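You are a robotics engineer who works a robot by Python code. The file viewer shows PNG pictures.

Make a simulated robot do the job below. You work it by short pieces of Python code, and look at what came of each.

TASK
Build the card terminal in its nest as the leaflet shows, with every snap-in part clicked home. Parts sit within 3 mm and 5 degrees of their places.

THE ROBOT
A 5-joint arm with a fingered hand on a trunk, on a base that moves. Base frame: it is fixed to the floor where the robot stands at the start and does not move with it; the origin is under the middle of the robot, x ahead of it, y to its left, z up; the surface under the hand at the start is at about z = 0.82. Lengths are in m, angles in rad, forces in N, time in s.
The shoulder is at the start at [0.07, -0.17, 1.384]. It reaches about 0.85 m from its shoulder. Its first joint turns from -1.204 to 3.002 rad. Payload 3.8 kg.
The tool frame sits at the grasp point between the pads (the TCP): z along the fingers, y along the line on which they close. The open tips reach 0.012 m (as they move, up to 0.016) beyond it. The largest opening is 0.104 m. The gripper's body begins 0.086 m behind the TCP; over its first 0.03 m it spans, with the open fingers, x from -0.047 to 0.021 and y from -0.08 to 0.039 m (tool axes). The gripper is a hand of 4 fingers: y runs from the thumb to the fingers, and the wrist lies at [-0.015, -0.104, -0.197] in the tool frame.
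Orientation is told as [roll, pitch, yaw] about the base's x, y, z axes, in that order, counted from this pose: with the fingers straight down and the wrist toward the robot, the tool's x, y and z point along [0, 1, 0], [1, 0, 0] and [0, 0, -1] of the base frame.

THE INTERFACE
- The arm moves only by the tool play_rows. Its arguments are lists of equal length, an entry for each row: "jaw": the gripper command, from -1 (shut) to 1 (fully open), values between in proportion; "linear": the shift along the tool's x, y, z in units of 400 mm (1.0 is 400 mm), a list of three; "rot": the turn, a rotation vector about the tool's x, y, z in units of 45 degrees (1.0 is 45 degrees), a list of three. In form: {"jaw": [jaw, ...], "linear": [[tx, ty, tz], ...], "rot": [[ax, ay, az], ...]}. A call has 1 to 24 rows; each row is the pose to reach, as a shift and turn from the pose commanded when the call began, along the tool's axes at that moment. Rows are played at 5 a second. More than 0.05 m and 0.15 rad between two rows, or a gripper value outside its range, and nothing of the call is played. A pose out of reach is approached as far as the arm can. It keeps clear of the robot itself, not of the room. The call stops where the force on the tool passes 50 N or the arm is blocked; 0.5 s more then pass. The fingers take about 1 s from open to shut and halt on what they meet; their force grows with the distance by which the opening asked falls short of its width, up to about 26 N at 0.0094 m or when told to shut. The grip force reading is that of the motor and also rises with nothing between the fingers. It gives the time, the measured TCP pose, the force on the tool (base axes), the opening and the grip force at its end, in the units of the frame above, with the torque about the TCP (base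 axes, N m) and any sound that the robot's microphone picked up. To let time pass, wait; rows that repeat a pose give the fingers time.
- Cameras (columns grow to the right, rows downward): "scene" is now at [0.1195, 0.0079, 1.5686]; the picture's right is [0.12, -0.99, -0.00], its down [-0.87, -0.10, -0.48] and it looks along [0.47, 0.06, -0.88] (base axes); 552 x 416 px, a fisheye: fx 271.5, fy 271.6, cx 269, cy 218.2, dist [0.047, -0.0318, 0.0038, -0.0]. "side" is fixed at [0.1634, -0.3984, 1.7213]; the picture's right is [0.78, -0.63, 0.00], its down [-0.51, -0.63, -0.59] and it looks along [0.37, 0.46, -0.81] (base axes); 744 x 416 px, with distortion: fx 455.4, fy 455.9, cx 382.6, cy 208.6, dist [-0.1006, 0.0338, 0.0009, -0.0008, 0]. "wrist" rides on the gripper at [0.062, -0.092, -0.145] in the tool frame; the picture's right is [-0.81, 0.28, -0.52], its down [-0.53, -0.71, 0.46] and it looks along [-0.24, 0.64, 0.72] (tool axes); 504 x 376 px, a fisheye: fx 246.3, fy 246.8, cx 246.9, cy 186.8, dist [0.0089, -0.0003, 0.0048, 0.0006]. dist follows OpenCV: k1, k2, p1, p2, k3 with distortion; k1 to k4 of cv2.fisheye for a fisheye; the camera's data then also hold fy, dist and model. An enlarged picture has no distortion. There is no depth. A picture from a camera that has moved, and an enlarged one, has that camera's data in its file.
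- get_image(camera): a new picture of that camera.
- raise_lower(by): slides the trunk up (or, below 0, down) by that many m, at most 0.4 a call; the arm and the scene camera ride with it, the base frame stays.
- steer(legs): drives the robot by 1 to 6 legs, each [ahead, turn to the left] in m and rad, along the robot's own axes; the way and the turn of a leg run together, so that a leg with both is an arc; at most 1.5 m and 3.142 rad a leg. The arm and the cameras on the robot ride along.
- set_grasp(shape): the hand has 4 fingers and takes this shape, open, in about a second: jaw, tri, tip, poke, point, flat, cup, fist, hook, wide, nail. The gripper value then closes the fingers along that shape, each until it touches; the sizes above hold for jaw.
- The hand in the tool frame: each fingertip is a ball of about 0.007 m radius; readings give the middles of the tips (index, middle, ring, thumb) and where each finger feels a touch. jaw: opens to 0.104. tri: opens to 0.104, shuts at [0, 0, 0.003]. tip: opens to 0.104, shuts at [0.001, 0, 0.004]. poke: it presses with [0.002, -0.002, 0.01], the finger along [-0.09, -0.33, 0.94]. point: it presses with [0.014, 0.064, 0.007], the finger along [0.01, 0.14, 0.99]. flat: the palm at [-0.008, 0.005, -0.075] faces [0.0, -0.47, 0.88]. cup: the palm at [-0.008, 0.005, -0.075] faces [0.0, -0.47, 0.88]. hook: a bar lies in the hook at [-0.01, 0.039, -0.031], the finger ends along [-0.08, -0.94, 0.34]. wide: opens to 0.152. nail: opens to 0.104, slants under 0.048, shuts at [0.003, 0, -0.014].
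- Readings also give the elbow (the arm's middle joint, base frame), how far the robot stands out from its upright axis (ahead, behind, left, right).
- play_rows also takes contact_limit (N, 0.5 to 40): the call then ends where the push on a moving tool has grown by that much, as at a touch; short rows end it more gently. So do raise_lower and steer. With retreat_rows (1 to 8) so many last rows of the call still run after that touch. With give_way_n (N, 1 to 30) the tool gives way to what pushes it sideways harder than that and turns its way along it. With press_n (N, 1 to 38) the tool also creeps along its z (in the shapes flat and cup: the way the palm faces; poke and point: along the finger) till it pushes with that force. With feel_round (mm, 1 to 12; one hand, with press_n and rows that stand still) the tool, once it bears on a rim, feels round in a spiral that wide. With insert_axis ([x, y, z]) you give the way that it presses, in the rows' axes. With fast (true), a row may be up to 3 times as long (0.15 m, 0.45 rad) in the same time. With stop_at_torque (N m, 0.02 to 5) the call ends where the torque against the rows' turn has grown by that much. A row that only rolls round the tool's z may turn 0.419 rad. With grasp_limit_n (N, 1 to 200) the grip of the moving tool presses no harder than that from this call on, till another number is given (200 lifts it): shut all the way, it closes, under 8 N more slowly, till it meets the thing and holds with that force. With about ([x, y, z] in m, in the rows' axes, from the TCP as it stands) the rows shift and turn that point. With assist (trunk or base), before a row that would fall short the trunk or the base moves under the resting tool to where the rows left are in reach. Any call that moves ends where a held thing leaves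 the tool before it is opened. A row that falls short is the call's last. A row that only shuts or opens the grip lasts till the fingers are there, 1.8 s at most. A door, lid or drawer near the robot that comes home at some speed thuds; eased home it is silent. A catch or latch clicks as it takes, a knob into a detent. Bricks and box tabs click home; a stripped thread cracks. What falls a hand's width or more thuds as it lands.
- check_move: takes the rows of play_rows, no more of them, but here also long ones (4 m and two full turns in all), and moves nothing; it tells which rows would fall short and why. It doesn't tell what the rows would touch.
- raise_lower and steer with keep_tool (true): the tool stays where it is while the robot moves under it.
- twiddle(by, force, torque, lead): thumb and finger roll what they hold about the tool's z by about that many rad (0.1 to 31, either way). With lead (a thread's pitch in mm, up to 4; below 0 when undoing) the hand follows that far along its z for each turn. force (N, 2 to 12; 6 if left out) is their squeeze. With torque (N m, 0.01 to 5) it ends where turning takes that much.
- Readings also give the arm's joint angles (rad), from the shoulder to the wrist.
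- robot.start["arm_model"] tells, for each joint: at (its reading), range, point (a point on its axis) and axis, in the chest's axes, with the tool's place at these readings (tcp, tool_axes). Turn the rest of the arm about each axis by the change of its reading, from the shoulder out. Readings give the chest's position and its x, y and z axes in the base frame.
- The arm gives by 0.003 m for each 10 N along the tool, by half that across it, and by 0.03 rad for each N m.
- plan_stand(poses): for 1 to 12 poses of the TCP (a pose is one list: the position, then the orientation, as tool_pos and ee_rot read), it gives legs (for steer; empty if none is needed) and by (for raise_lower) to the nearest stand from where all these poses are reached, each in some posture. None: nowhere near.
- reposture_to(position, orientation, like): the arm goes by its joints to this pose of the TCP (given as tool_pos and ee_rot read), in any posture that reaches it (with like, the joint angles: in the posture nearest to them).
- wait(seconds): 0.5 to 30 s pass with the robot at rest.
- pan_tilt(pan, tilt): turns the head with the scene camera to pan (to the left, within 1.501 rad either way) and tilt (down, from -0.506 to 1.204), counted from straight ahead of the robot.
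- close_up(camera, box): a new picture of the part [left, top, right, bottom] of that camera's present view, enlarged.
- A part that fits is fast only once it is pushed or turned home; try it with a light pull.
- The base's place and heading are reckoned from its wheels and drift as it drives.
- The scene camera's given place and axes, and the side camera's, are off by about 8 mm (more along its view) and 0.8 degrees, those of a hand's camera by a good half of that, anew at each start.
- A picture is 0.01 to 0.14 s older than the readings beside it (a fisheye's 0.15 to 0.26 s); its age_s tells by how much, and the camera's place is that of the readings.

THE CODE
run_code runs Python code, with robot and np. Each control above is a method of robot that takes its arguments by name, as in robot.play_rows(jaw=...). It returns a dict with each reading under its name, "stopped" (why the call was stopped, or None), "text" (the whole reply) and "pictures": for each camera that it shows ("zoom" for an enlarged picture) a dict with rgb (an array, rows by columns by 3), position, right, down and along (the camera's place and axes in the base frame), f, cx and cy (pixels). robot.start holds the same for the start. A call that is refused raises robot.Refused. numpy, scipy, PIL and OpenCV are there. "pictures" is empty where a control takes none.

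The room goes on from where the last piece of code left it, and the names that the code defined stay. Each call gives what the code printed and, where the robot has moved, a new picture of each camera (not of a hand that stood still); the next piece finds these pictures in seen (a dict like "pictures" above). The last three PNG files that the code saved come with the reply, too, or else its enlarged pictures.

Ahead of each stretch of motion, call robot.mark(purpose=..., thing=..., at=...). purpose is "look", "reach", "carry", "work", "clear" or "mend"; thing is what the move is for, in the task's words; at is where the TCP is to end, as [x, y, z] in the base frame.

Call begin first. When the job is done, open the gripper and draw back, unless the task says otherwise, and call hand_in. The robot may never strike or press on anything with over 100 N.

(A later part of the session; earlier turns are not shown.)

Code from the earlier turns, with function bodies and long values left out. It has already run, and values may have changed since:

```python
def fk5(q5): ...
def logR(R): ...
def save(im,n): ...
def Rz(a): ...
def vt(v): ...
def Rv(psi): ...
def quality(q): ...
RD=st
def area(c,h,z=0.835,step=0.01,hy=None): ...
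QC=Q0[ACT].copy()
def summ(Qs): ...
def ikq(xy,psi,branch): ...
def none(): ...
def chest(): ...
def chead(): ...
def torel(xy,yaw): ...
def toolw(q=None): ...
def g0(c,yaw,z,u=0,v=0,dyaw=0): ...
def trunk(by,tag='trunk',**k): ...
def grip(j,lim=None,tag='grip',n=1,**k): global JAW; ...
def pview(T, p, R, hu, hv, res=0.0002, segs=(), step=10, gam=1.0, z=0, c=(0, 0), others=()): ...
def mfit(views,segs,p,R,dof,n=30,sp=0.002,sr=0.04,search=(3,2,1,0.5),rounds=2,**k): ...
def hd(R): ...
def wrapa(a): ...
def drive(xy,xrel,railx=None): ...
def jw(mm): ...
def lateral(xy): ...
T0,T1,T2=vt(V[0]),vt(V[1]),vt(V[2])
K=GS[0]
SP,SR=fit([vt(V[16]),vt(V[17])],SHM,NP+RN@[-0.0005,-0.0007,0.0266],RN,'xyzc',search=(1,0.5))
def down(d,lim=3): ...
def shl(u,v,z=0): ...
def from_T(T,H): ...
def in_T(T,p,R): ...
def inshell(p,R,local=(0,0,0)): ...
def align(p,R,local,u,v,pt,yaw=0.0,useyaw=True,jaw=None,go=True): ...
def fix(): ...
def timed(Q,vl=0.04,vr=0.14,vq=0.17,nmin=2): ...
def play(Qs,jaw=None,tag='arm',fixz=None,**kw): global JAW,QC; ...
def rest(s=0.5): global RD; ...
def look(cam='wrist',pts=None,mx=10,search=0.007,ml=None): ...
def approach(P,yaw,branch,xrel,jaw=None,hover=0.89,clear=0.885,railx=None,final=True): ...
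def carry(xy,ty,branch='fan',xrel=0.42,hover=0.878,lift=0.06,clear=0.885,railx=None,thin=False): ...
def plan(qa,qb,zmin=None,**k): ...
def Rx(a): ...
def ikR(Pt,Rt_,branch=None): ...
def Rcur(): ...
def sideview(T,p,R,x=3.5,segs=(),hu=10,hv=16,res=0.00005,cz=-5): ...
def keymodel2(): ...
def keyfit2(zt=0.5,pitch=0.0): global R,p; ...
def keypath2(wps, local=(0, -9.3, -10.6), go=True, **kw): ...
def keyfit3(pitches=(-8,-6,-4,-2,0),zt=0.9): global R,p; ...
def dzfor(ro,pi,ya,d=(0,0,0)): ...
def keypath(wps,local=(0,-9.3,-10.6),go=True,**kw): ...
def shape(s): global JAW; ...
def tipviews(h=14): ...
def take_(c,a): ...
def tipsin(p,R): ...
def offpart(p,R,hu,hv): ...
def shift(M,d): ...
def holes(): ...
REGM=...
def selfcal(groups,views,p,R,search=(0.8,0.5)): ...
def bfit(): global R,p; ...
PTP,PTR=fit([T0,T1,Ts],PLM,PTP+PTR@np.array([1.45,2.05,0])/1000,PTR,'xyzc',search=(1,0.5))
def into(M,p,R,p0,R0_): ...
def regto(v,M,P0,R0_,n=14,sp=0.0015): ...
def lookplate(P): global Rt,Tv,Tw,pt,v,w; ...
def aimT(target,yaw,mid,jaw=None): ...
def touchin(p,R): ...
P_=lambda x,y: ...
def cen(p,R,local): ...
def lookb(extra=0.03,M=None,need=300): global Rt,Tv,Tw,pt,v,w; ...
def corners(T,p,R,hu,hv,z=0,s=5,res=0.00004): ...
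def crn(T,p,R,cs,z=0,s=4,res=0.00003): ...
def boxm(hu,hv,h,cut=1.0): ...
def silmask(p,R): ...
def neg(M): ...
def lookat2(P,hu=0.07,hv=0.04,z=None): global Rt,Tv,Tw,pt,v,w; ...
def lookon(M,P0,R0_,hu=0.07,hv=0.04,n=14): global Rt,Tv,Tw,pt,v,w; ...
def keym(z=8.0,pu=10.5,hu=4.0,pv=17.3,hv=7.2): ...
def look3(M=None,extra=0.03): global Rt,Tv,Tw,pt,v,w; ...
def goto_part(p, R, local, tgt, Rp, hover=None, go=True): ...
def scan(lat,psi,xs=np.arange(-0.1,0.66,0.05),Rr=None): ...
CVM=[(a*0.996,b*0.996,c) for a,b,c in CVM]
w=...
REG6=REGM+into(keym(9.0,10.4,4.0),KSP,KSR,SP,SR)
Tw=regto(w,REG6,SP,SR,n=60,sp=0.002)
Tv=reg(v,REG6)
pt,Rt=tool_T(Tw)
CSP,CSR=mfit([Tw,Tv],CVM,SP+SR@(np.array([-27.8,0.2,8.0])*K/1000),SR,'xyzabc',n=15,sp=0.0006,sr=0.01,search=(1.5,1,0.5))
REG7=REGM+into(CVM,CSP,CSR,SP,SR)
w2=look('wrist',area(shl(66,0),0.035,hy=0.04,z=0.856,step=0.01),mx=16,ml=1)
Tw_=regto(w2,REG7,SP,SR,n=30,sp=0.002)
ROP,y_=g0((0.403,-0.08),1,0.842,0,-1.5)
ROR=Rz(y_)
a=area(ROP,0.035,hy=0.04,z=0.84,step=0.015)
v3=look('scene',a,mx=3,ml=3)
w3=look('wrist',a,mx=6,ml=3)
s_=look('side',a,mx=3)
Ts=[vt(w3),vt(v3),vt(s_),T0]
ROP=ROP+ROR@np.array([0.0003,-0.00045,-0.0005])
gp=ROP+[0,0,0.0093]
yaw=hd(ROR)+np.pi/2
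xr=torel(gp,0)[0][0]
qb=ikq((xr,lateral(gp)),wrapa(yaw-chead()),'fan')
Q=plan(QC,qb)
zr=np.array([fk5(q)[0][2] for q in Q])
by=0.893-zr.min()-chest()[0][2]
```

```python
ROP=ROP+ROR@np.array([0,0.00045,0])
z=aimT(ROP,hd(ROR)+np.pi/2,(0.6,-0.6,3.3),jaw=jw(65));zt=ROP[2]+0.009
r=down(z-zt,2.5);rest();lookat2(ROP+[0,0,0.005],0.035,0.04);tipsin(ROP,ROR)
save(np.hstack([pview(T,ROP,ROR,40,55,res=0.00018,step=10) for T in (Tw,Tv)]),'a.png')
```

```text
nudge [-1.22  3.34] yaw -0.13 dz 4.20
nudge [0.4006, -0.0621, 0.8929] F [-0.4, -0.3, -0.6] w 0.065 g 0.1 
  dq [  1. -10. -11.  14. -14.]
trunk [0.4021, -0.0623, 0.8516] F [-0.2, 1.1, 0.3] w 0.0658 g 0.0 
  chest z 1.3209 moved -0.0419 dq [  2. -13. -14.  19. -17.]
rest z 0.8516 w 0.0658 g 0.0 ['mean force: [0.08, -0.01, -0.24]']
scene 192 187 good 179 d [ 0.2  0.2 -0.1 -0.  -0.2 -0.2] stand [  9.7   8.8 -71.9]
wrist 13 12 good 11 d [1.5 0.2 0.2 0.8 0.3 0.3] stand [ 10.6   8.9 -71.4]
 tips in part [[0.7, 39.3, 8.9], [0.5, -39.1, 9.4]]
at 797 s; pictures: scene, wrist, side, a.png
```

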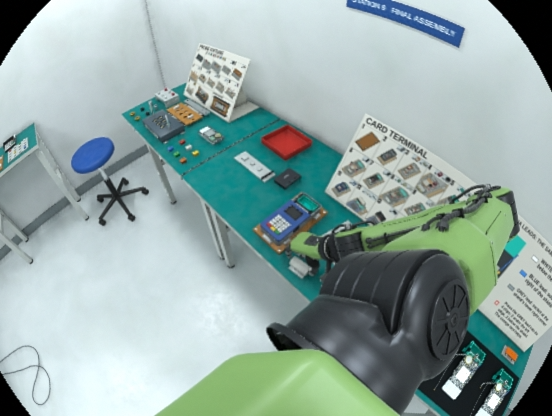

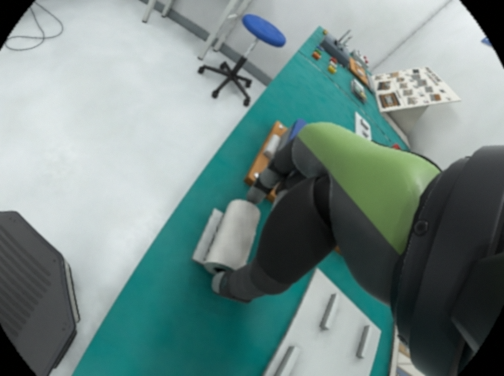

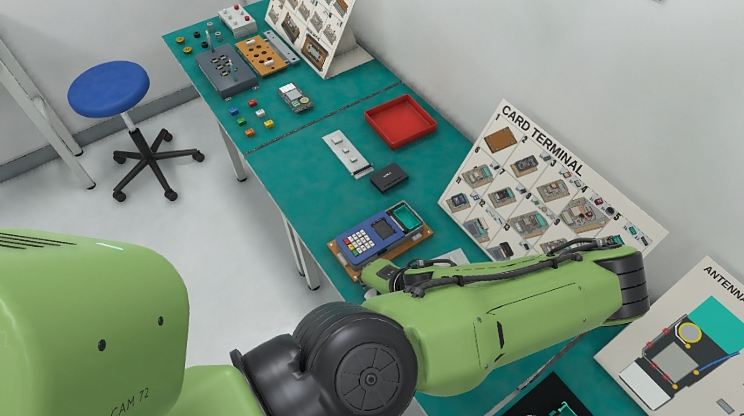

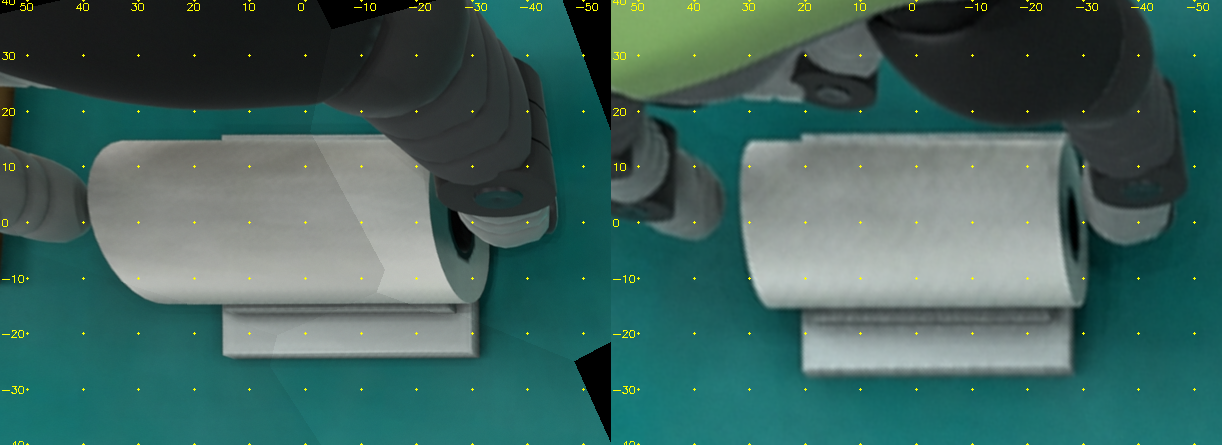

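```python
grip(-1,8);rest();lookat2(ROP+[0,0,0.005],0.035,0.04);tipsin(ROP,ROR);touchin(ROP,ROR)
assert sum(t is not None for t in RD.get('touch',[]))>=2
HC=in_T(Tw,ROP,ROR);offpart(ROP,ROR,0.03,0.04)
tg=shl(74.5,0.0)
robot.mark(purpose='carry',thing='paper roll',at=[float(tg[0]),float(tg[1]),float(SP[2]+0.01)])
carry(tg,hd(SR)+np.pi/2,'fan',0.412,hover=0.897,lift=0.05,clear=0.903)
look3(REG7)
p,R=from_T(Tw,HC);inshell(p,R);tipsin(p,R)
save(np.hstack([pview(T,p,R,40,55,res=0.00016,step=10,others=[(REG7,SP,SR,(0,255,255))]) for T in (Tw,Tv)]),'a.png');print([np.round((T[0]['position']-p)@R*1000) for T in (Tw,Tv)])
```

```text
grip [0.4022, -0.0623, 0.8515] F [0.0, -0.1, 0.5] w 0.0517 g 8.2 | mean force: [-0.01, 0.11, 0.08] | touch: [[-0.0004, 0.0278, 0.0043], -, -, [-0.0003, -0.0289, 0.0034]]
  tips [[0.2, 32.8, 4.5], [-8.8, -3.5, -50.7], [-24.9, -7.9, -60.2], [0.7, -34.4, 3.4]]
rest z 0.8515 w 0.0512 g 8.0 ['mean force: [0.02, -0.22, -0.14]', 'touch: [[0.0008, 0.0288, 0.004], -, -, [-0.0003, -0.0291, 0.0033]]']
scene 192 188 good 179 d [ 0.3  0.1 -0.1 -0.  -0.1 -0.2] stand [  9.6   8.7 -71.9]
wrist 13 12 good 11 d [1.5 0.2 0.2 0.8 0.3 0.3] stand [ 10.6   8.8 -71.4]
 tips in part [[0.6, 31.6, 9.3], [0.0, -33.6, 9.3]]
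 touches in part [[-0.2, 29.1, 9.0], None, None, [1.0, -28.4, 9.4]]
trunk [0.4006, -0.0622, 0.9076] F [-0.4, 0.1, 0.3] w 0.0512 g 7.9 | touch: [[0.0001, 0.0272, 0.004], -, -, [-0.0003, -0.029, 0.0027]]
  chest z 1.3764 moved 0.0555 dq [  2. -13. -11.  14. -17.]
rest z 0.9079 w 0.0512 g 7.7 ['mean force: [-0.06, -0.13, 0.19]', 'touch: [[-0.0004, 0.0286, 0.0035], -, -, [-0.0005, -0.029, 0.0026]]']
8 rows; min [ 0.2904 -0.5188 -0.4667] max [ 0.4129 -0.3537 -0.4089] tilt 0.0
goal rel [ 0.4129 -0.5188] psi 0.4 [-0.9244  1.7413  1.5656  0.0094  1.7361] z 0.967 zmin 0.910 slope [ 0.7854 -0.1379]
arm [0.5724, 0.0687, 0.9685] F [-0.2, 1.0, -1.0] w 0.051 g 7.7 | touch: [[0.0001, 0.0279, 0.0045], -, -, [-0.0005, -0.0299, 0.0026]]
  dq [  8. -10.  -2.   7. -15.] chest z 1.3765
trunk [0.5736, 0.0686, 0.8973] F [-0.4, -0.4, -0.3] w 0.051 g 7.7 | touch: [[0.0006, 0.028, 0.0037], -, -, [0.0006, -0.0295, 0.0028]]
  chest z 1.3066 moved -0.0699 dq [ 4. -8.  1. -2. -6.]
rest z 0.897 w 0.051 g 8.0 ['mean force: [0.08, 0.09, -0.41]', 'touch: [[-0.0002, 0.0284, 0.0038], -, -, [-0.0004, -0.0291, 0.0029]]']
scene 109 107 good 98 d [ 0.3  0.5 -0.4 -0.  -0.  -0.1] stand [  9.6   8.8 -72.2]
wrist 15 12 good 10 d [ 0.  -0.5  0.3 -0.3 -0.1 -0.4] stand [  9.1   8.6 -72.3]
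 regto wrist inl 868 shift [-0.45  0.8  -1.16] [-0.2 -0.3 -2.4]
 reg scene inl 957 shift [-0.94  0.33 -0.  ] [-0.  -0.  -1.7]
 tips in shell [[74.1, 29.1, 35.8], [73.4, -36.1, 35.6]] tool yaw 90.02
 in shell [73.48 -2.49 26.38] yaw -0.12 slope u,v 0.1 0.1 deg
 tips in part [[0.6, 31.6, 9.3], [0.0, -33.6, 9.3]]
[array([-59., -91., 158.]), array([-455., -310.,  626.])]
at 804 s; pictures: scene, wrist, side, a.png
```

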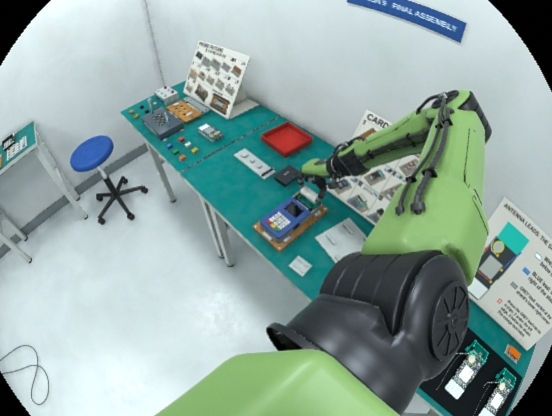

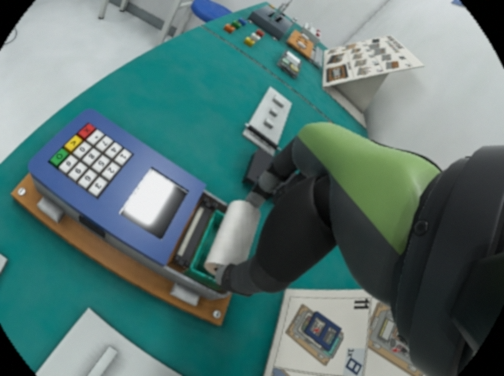

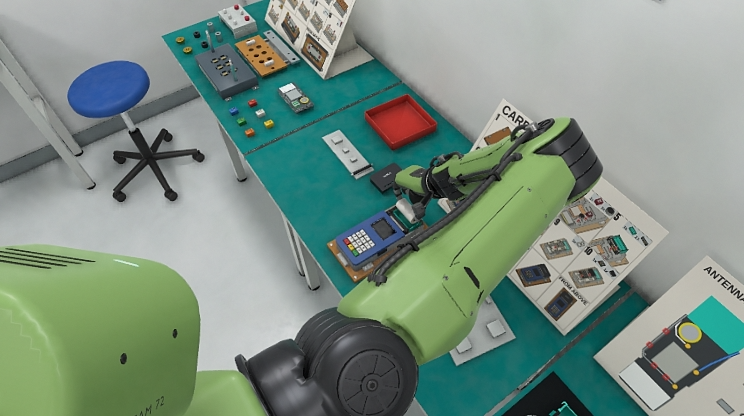

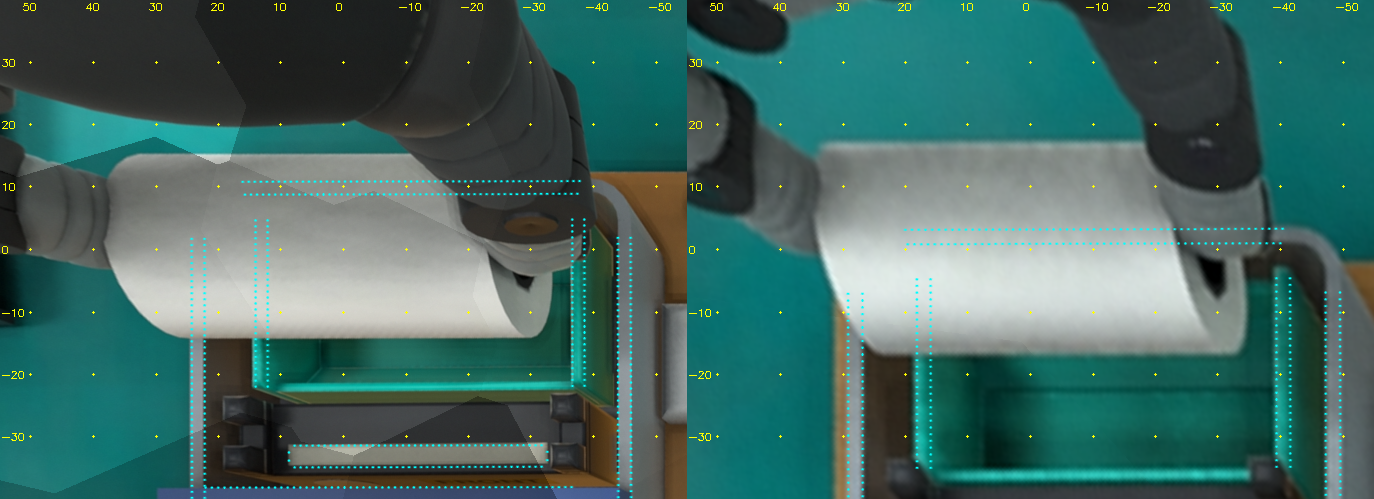

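```python
p=p+R@np.array([0.0006,-0.00025,0]);HC=in_T(Tw,p,R)
h=align(p,R,(0,0,0),74.5,0.0,pt,yaw=0)
r=down((h-12.0)/1000,2.5);rest();look3(REG7)
p,R=from_T(Tw,HC);inshell(p,R);tipsin(p,R)
save(np.hstack([pview(T,p,R,40,55,res=0.00016,step=10,others=[(REG7,SP,SR,(0,255,255))]) for T in (Tw,Tv)]),'a.png')
```

```text
nudge [0.59 2.71] yaw 0.12 dz 2.27
nudge [0.5727, 0.0714, 0.8977] F [0.0, -0.6, -0.5] w 0.051 g 7.8 | touch: [[0.0006, 0.0281, 0.0035], -, -, [0.0, -0.029, 0.0035]]
  dq [  4.  -6.   0.   2. -11.]
 height in shell now 28.66
trunk [0.5744, 0.0714, 0.8816] F [0.2, -0.3, -0.8] w 0.0507 g 7.9 | touch: [[0.0005, 0.0282, 0.004], -, -, [-0.0002, -0.0284, 0.0028]]
  chest z 1.2891 moved -0.0171 dq [  6.  -6.  -2.   4. -13.]
rest z 0.8818 w 0.0507 g 7.7 ['mean force: [0.08, 0.09, 0.0]', 'touch: [[-0.0006, 0.0282, 0.0042], -, -, [0.0008, -0.029, 0.0031]]']
scene 111 109 good 100 d [ 0.5  0.6 -0.4  0.   0.   0. ] stand [  9.5   8.8 -72. ]
wrist 4 5 good 2 d [ 0.3 -1.2 -1.7 -0.9  1.   1.3] stand [  9.2   8.5 -70.2]
 regto wrist inl 891 shift [-0.11  3.12 -1.77] [-0.2 -0.3 -0.2]
 reg scene inl 940 shift [-0.68  0.58 -0.02] [-0.1  0.  -2.1]
 tips in shell [[74.5, 33.2, 21.6], [75.7, -32.2, 22.6]] tool yaw 90.52
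 in shell [74.74  0.39 12.77] yaw 0.38 slope u,v 0.1 0.0 deg
 tips in part [[-0.0, 32.8, 8.8], [0.7, -32.6, 9.9]]
at 807 s; pictures: scene, wrist, side, a.png
```

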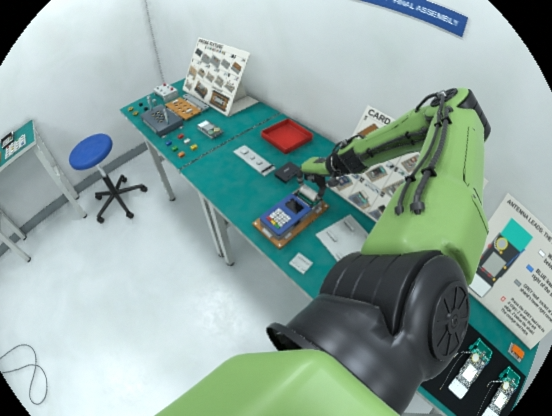

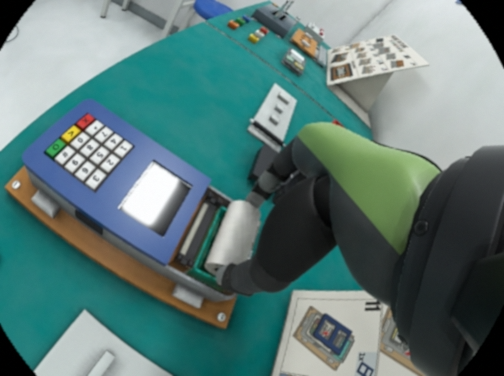

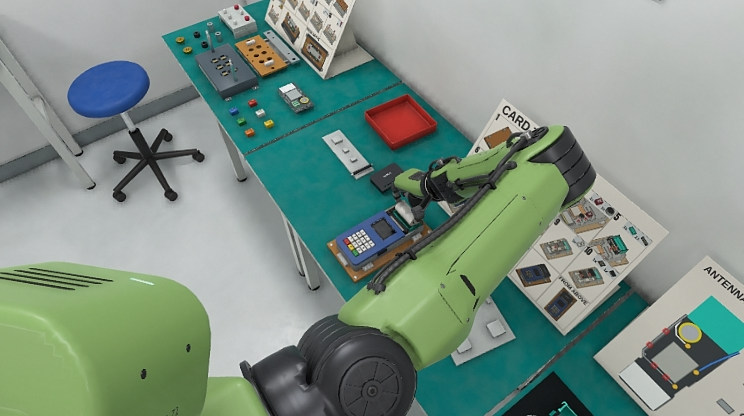

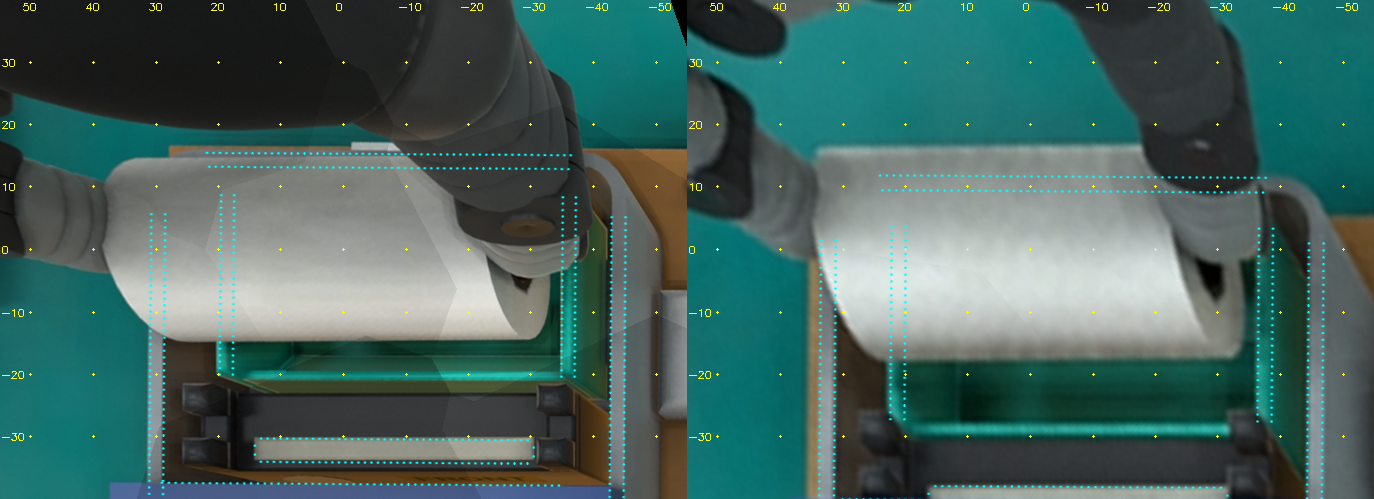

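```python
r=down(0.015,2.5);rest();look3(REG7)
p,R=from_T(Tw,HC);b=inshell(p,R);tipsin(p,R)
if b[2]<1.0 and abs(b[1])<1.2:
    grip(jw(61));rest();look3(REG7)
pr=SP+SR@(np.array([74.5,0,-6.2])*K/1000)
save(np.hstack([pview(T,pr,SR,40,55,res=0.00016,step=10,others=[(REG7,SP,SR,(0,255,255))]) for T in (Tw,Tv)]),'a.png');print([np.round((T[0]['position']-pr)@SR*1000) for T in (Tw,Tv)])
```

```text
trunk [0.575, 0.0715, 0.8681] F [0.3, 0.3, -0.5] w 0.0507 g 8.0 | touch: [[0.0002, 0.0281, 0.0041], -, -, [-0.0004, -0.029, 0.0027]]
  chest z 1.275 moved -0.0142 dq [  6.  -8.   0.   2. -13.]
rest z 0.868 w 0.0507 g 7.8 ['mean force: [0.14, -0.22, -0.1]', 'touch: [[0.0001, 0.0278, 0.004], -, -, [0.0003, -0.0292, 0.0028]]']
scene 107 104 good 95 d [ 0.7  0.5 -0.3 -0.  -0.1 -0.2] stand [  9.3   8.6 -72. ]
wrist 16 15 good 13 d [ 0.  -1.6 -0.2 -0.2  0.3  0.6] stand [  9.3   8.6 -71.1]
 regto wrist inl 863 shift [-0.71  0.68 -0.85] [-0.2  0.  -1.9]
 reg scene inl 949 shift [-0.86  0.31  0.  ] [-0.  -0.  -1.3]
 tips in shell [[74.1, 32.6, 6.9], [75.3, -32.7, 7.9]] tool yaw 90.52
 in shell [74.3  -0.14 -1.92] yaw 0.38 slope u,v 0.0 0.0 deg
 tips in part [[-0.0, 32.8, 8.8], [0.7, -32.6, 9.9]]
grip [0.5747, 0.071, 0.8681] F [-0.2, -0.2, -0.1] w 0.0637 g 0.1 | mean force: [-0.05, 0.07, 0.11]
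  tips [[0.3, 37.1, 3.9], [-9.0, -3.1, -52.0], [-25.3, -7.1, -58.5], [0.4, -39.0, 2.0]]
rest z 0.868 w 0.0637 g 0.1 ['mean force: [-0.1, 0.04, 0.02]']
scene 106 104 good 94 d [ 0.7  0.7 -0.5 -0.  -0.  -0.1] stand [  9.3   8.8 -72.1]
wrist 16 15 good 13 d [-0.  -1.7 -0.3 -0.2  0.5  0.6] stand [  9.4   8.7 -71.2]
 regto wrist inl 854 shift [-0.45  0.21 -0.92] [-0.1  0.1 -6.6]
 reg scene inl 962 shift [-0.73 -0.18 -0.  ] [-0.   0.  -5.5]
 tips in shell [[73.4, 38.1, 7.2], [74.3, -37.4, 8.7]] tool yaw 90.78
[array([-59., -91., 162.]), array([-457., -314.,  627.])]
at 811 s; pictures: scene, wrist, side, a.png
```

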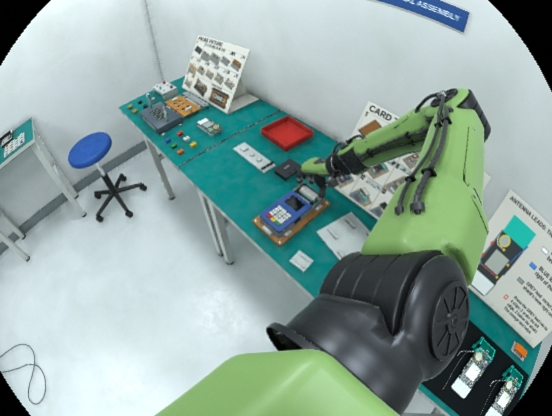

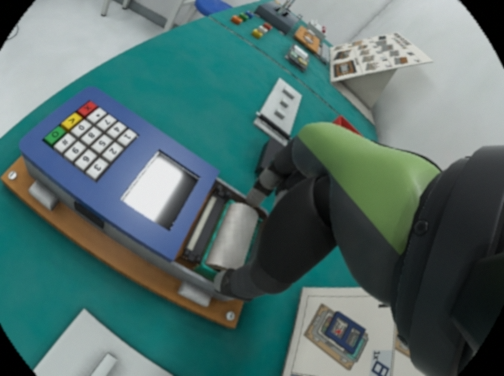

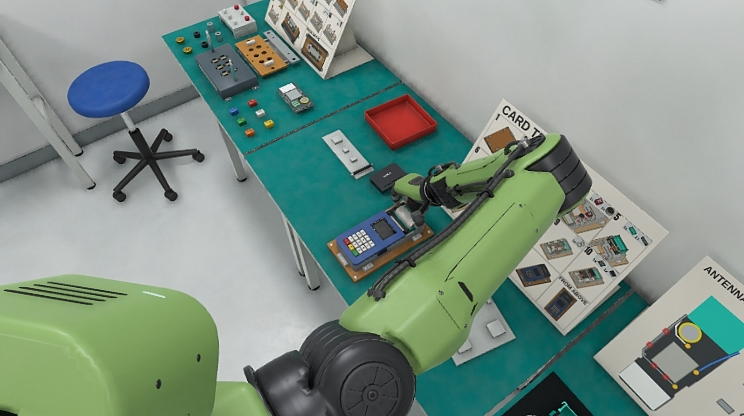

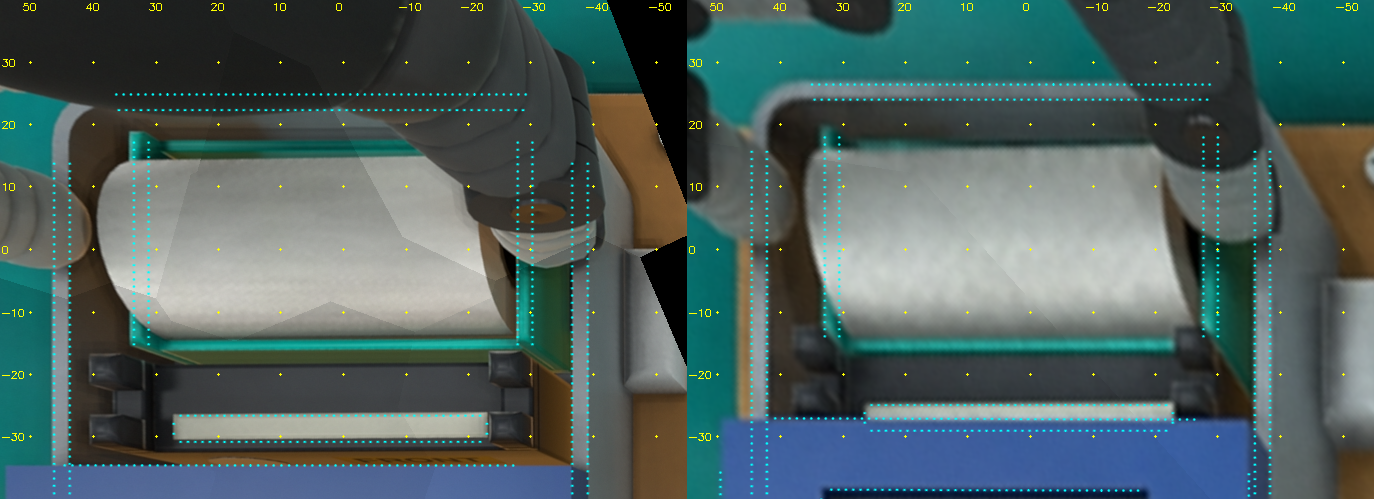

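```python
robot.mark(purpose='work',thing='paper roll',at=[float(x) for x in toolw()[0]+[0,0,0.006]])
trunk(0.010);grip(jw(24))
r=down(0.008,7);r=rest()
look3(REG7)
PRM=None
P_=PTP+PTR@np.array([0,-0.074*K,0]);P_[2]=0.833;print(PTP,np.degrees(hd(PTR)),P_,torel(P_,0))
a=area(P_,0.04,hy=0.02,z=0.833,step=0.01);v3=look('scene',a,mx=3,ml=3);w3=look('wrist',a,mx=4,ml=3);s_=look('side',a,mx=3)
Ts=[vt(w3),vt(v3),T1,T0]
save(np.hstack([pview(T,P_,PTR,42,20,res=0.00011,step=5) for T in Ts]),'a.png');print([np.round((T[0]['position']-P_)@PTR*1000) for T in Ts])
```

```text
trunk [0.5742, 0.0717, 0.8766] F [-0.2, 0.8, -0.6] w 0.0637 g 0.0 
  chest z 1.2843 moved 0.0092 dq [  6.  -6.  -2.   4. -13.]
grip [0.574, 0.0717, 0.8768] F [0.1, -0.3, -0.4] w 0.0226 g 0.1 | mean force: [-0.19, 0.02, -0.38]
  tips [[-0.3, 18.9, 3.8], [-9.0, -3.3, -47.3], [-25.1, -6.9, -56.2], [-0.1, -20.3, 2.2]]
trunk [0.5744, 0.0736, 0.8749] F [-0.4, -0.5, 2.8] w 0.023 g 0.0 | touch: [[0.0017, 0.0208, 0.0118], -, -, [0.0021, -0.0226, 0.0123]] | stopped: contact
  chest z 1.2806 moved -0.0037 dq [ 4. -5. -2.  4. -9.]
rest z 0.8751 w 0.0236 g 0.1 ['mean force: [0.35, 0.1, 2.74]', 'touch: [[0.0023, 0.0209, 0.0123], -, -, [0.0019, -0.0233, 0.0126]]']
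scene 106 107 good 95 d [ 0.8  0.5 -0.3  0.  -0.1 -0.1] stand [  9.3   8.5 -71.9]
wrist 17 16 good 14 d [-0.5 -1.1 -0.8  0.2  0.  -1.1] stand [  9.1   7.8 -71.9]
 regto wrist inl 1029 shift [-0.18  0.32 -0.51] [-0.4 -0.3 -8.1]
 reg scene inl 1028 shift [-0.56  0.08 -0.01] [-0.1 -0.  -5.5]
 tips in shell [[73.9, 20.8, 13.6], [74.3, -18.1, 15.0]] tool yaw 90.81
[0.6103 0.308  0.8254] -4.319409832393386 [0.6047 0.2336 0.833 ] (array([ 0.6141, -0.5258]), np.float64(-1.508389346624463))
scene 88 89 good 82 d [ 1.2  0.1 -0.3 -0.1 -0.2  0.1] stand [  9.2   7.9 -71.9]
wrist 18 17 good 14 d [ 1.  -1.5 -1.1  0.3  0.3 -1.4] stand [  9.1   7.4 -71.5]
[array([ -61., -290.,  188.]), array([-456., -520.,  652.]), array([-392., -662.,  888.]), array([-465., -274.,  746.])]
at 814 s; pictures: scene, wrist, side, a.png
```

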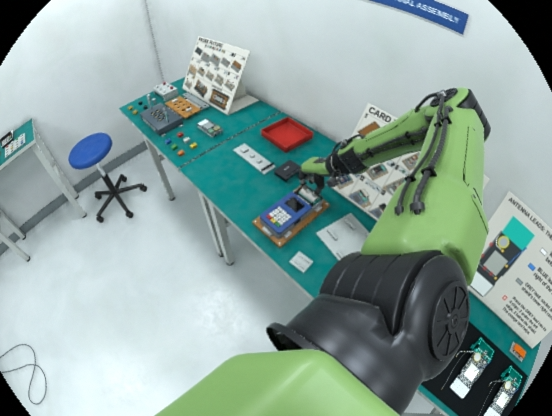

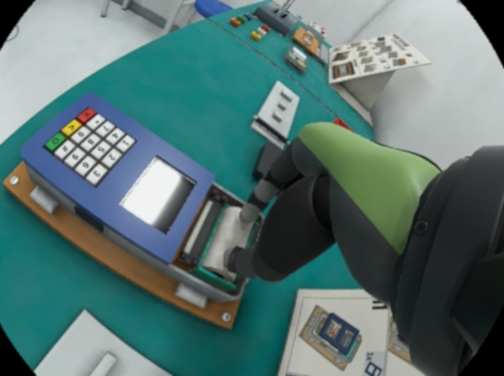

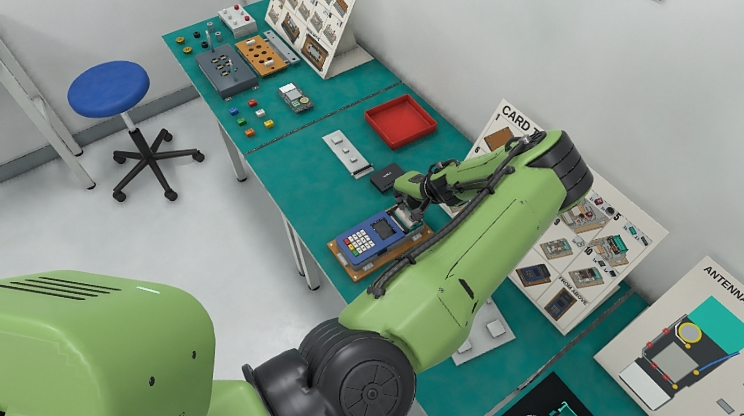

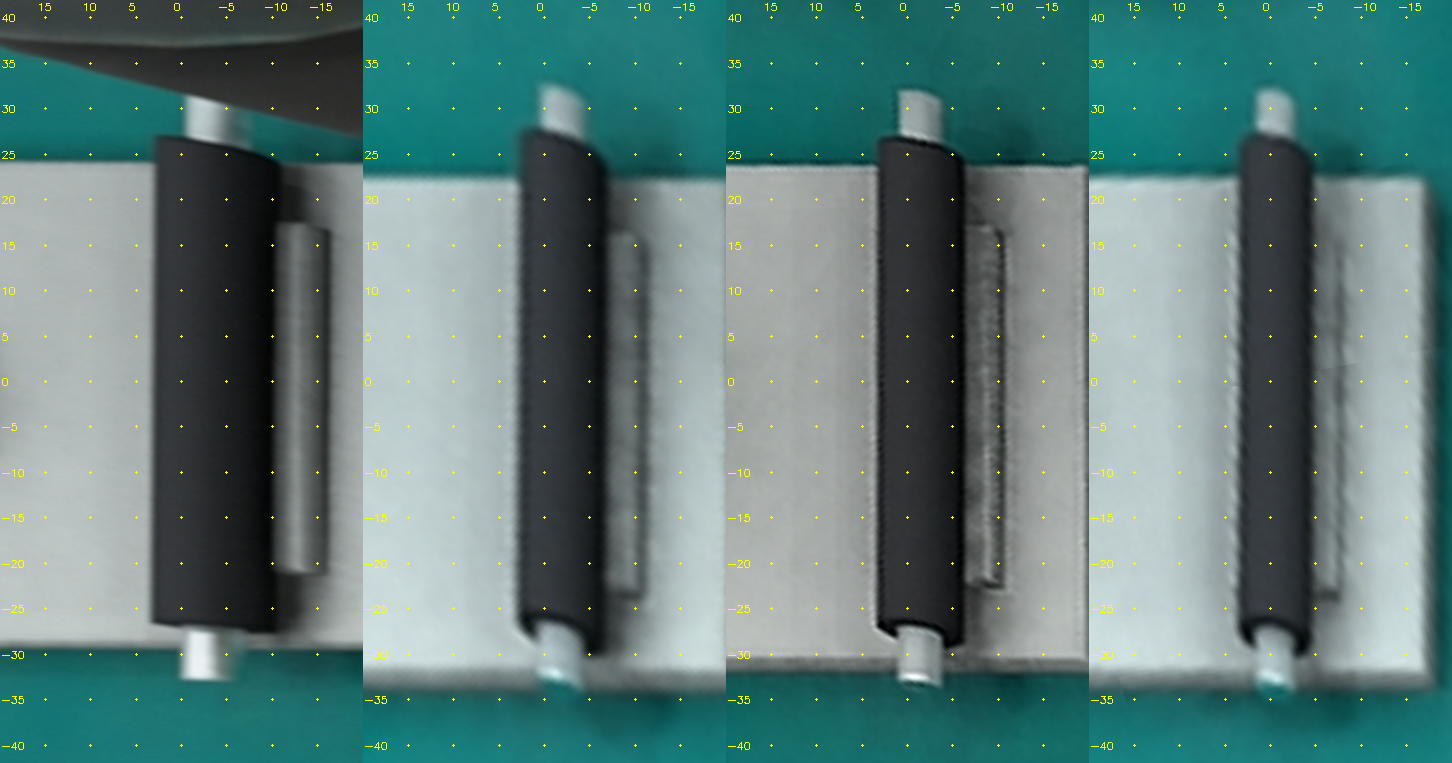

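```python
PLP=P_+PTR@np.array([0.00035,0.00035,-0.0027]);PLR=PTR.copy()
robot.mark(purpose='reach',thing='platen roller',at=[float(x) for x in PLP])
trunk(0.022);shape('nail')
Rg=PLR@Rx(np.radians(-8))@Rv(np.pi/2);print(np.round(Rg,3))
mid=np.array([2.6,0,-14.0+6.1])/1000
drive(PLP,0.41);rest(1.0);fix()
Pt=PLP+[0,0,0.032]-Rg@mid
qb=ikR(Pt,Rg,'fan');print(qb,quality(qb),toolw(qb)[0],toolw()[0])
Qs=timed(plan(QC,qb));summ(Qs)
none()
```

```text
trunk [0.5748, 0.0703, 0.8961] F [-0.7, 0.1, 0.7] w 0.0235 g 0.2 
  chest z 1.3039 moved 0.0234 dq [ 2. -3.  2. -2. -4.]
shape [0.5746, 0.0704, 0.8965] F [0.3, -0.5, 0.4] w 0.0936 g 0.0 
[[-0.3, 57.5, 2.9], [-9.0, -3.3, -47.3], [-25.1, -6.9, -56.2], [-0.1, -57.2, 1.3]]
[[-0.997  0.075 -0.01 ]
 [ 0.075  0.987 -0.139]
 [-0.    -0.139 -0.99 ]]
drive 0.195 turn 0.014 lat 0.006
steer [0.5669, 0.2745, 0.8972] F [0.4, 0.2, 0.1] w 0.0977 g 0.1 
  odo [0.055, -0.1509, 1.591] chest [0.0566, -0.1538, 1.3045] q [-0.918, 1.742, 0.0, 1.562, 0.0, 0.017, 1.731]
rest z 0.8974 w 0.0977 g 0.1 ['mean force: [-0.03, -0.02, -0.3]']
fix 109 98 108 good 96 stand [  7.6   3.9 -74.3] chest [ 0.0531 -0.1521  1.3031] heading 87.1
[-1.0692  1.9118  1.456   0.1018  1.9338] (np.float64(0.11150543408782532), array([ 0.6444, -0.2509]), np.float64(0.08269241379697556)) [0.6075 0.2326 0.888 ] [0.5927 0.237  0.8966]
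5 rows; min [ 0.412  -0.5433 -0.415 ] max [ 0.4289 -0.5255 -0.3955] tilt 8.0
at 828 s; pictures: scene, wrist, side
```

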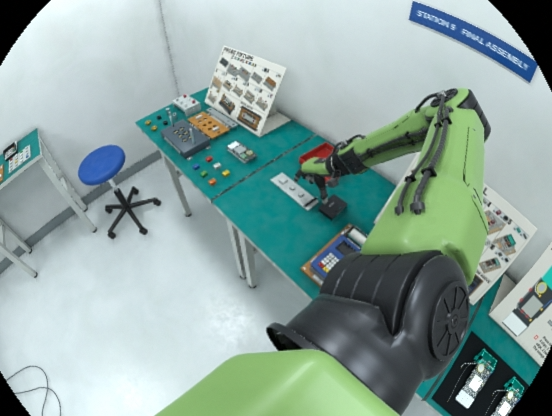

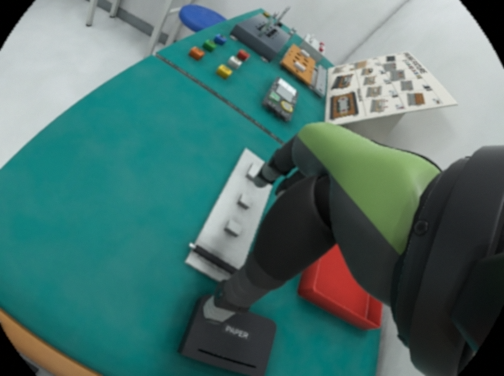

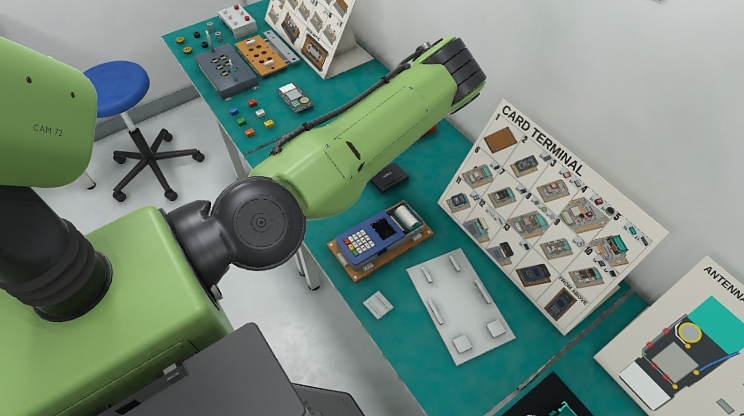

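```python
play(Qs,jw(15))
Pt=PLP-Rg@mid
r=down(toolw()[0][2]-Pt[2]-0.014,2.5);rest()
lookplate(PLP);tipsin(PLP,PLR);print(np.round(np.array(RD['fingertips'])[[0,3]]*1000,1))
save(np.hstack([pview(T,PLP,PLR,42,50,res=0.00013,step=10) for T in (Tw,Tv)]),'a.png');print([np.round((T[0]['position']-PLP)@PLR*1000) for T in (Tw,Tv)])
```

```text
arm [0.5812, 0.2728, 0.8887] F [-0.6, 0.9, 0.1] w 0.0165 g 0.1 
  dq [ 4. -6.  7. -9. -5.] chest z 1.3031
trunk [0.5826, 0.2716, 0.8367] F [-1.0, 0.5, 0.5] w 0.015 g 0.1 
  chest z 1.2531 moved -0.0500 dq [  3.  -6.   7. -11.  -5.]
rest z 0.8367 w 0.015 g 0.0 ['mean force: [-0.32, -0.01, 0.12]']
scene 128 128 good 124 d [ 1.1  0.7 -0.5  0.   0.   0. ] stand [  7.6   3.6 -74.1]
wrist 34 31 good 24 d [ 0.5 -0.2 -0.5 -0.   0.8 -0.2] stand [  8.    2.8 -74.5]
 regto wrist inl 482 shift [0.38 0.07 0.04] [-0.5 -0.4 -2.1]
 tips in part [[-0.2, 12.7, 19.9], [0.4, -16.6, 24.2]]
[[  2.8  14.7 -14.3]
 [  2.2 -15.2 -14.7]]
[array([-58., -74., 164.]), array([-461., -327.,  627.])]
at 837 s; pictures: scene, wrist, side, a.png
```

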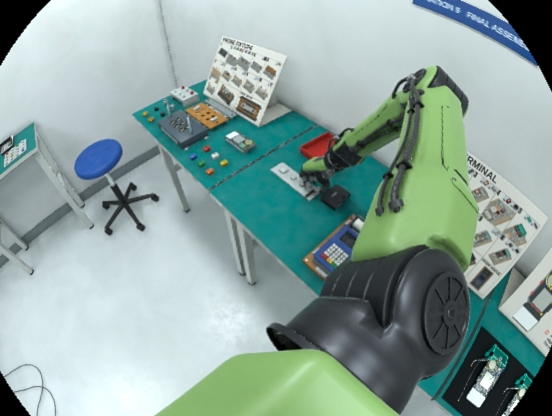

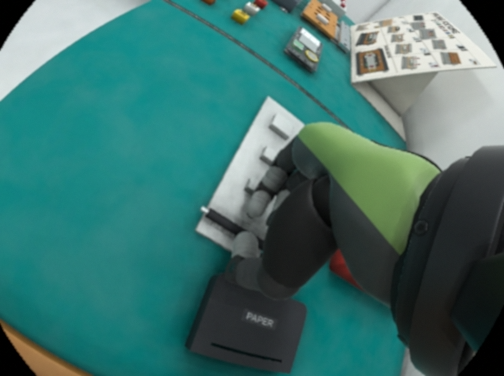

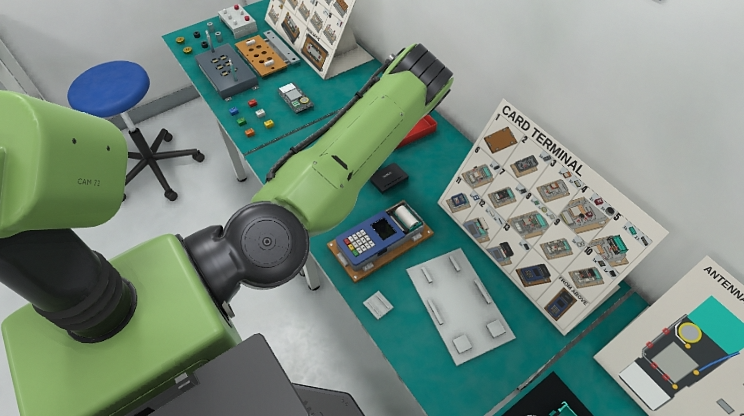

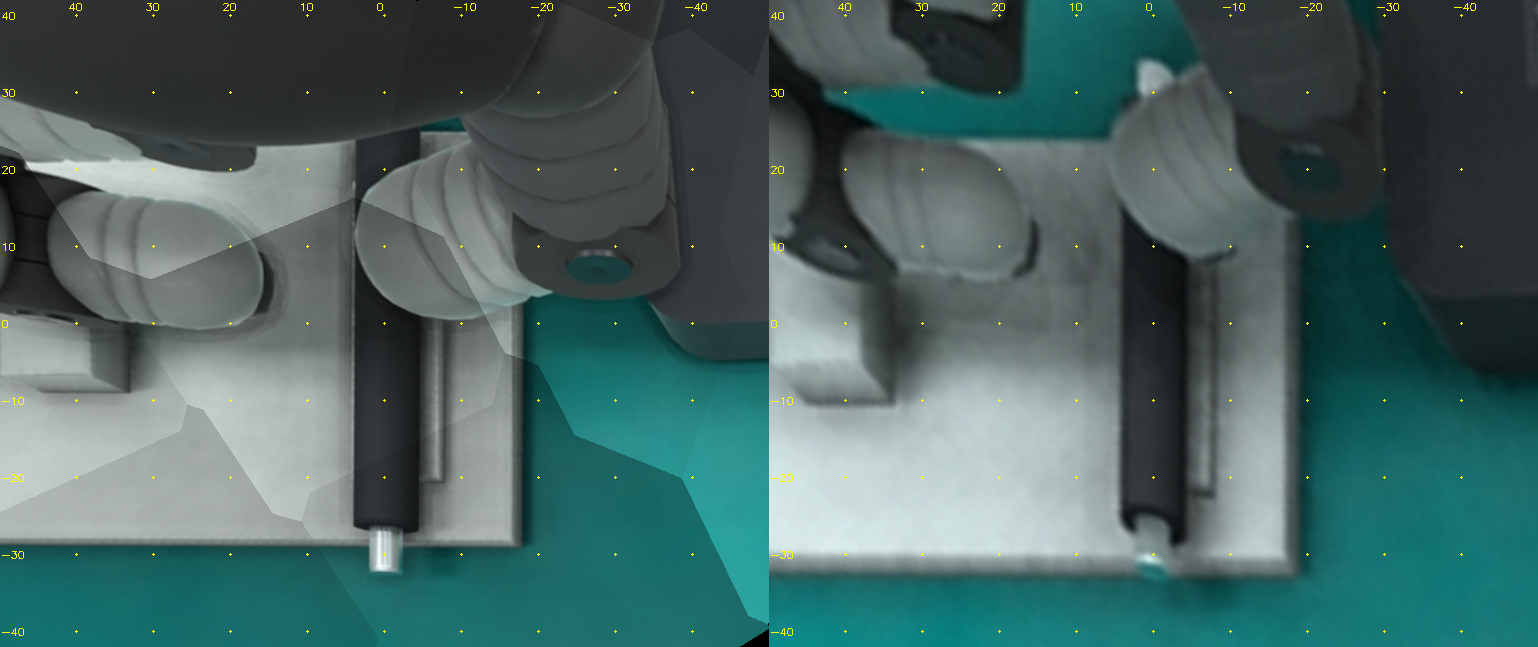

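```python
def goto_tool(Pt,Rg,jaw=None,go=True,**kw):
    Pw,Rw=toolw();D=Rg@Rt.T;Pn=Pw+(Pt-pt);qb=ikR(Pn,D@Rw);dz=toolw(qb)[0][2]-Pn[2]
    n=max(1,int(np.ceil(max(np.linalg.norm(logR(D))/0.05,np.linalg.norm(toolw(qb)[0]-Pw)/0.012))));Qs=[QC+(qb-QC)*(i+1)/n for i in range(n)]
    print('rows',n,'z path',np.round([(toolw(q)[0][2]-Pw[2])*1000 for q in Qs],1),'left above target %.1f'%(dz*1000))
    if go: play(Qs,jaw,'path',**kw)
    return dz
PLP=PLP+PLR@np.array([0,-0.0002,0])
Rg=PLR@Rx(np.radians(-2.5))@Rv(np.pi/2);mid=np.array([2.8,-0.25,-14.2+6.0])/1000
dz=goto_tool(PLP-Rg@mid,Rg,go=False);none()
```

```text
rows 2 z path [4.2 7.9] left above target 23.9
at 837 s; pictures: none, as the robot has not moved
```

```python
dz=goto_tool(PLP-Rg@mid,Rg,jaw=jw(8))
r=down(dz-0.005,2.5);rest()
lookplate(PLP);tipsin(PLP,PLR);print(np.round(np.array(RD['fingertips'])[[0,3]]*1000,1))
save(np.hstack([pview(T,PLP,PLR,42,50,res=0.00013,step=10) for T in (Tw,Tv)]),'a.png')
```

```text
rows 2 z path [4.2 7.9] left above target 23.9
path [0.5809, 0.2749, 0.8443] F [0.0, 0.0, -0.5] w 0.0119 g 1.3 
  dq [ 2. -4. -0.  4. -6.] chest z 1.2504
trunk [0.5816, 0.2756, 0.8266] F [0.6, 0.4, 0.6] w 0.0087 g 0.0 
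  chest z 1.2324 moved -0.0180 dq [ 2. -4. -0.  4. -6.]
rest z 0.8267 w 0.0087 g 0.1 ['mean force: [-0.33, -0.19, -0.06]']
scene 121 122 good 117 d [ 1.   0.6 -0.4 -0.  -0.2 -0.3] stand [  7.6   3.6 -74.1]
wrist 20 21 good 16 d [-0.1 -0.3 -0.1 -0.2 -0.1 -0.6] stand [  7.2   3.3 -74.1]
 regto wrist inl 414 shift [ 0.82 -0.15  0.27] [ 0.5  0.2 -3.8]
 tips in part [[-2.0, 12.8, 8.7], [-0.5, -10.8, 11.5]]
[[  3.4  11.7 -13. ]
 [  2.1 -12.2 -14.6]]
at 840 s; pictures: scene, wrist, side, a.png
```

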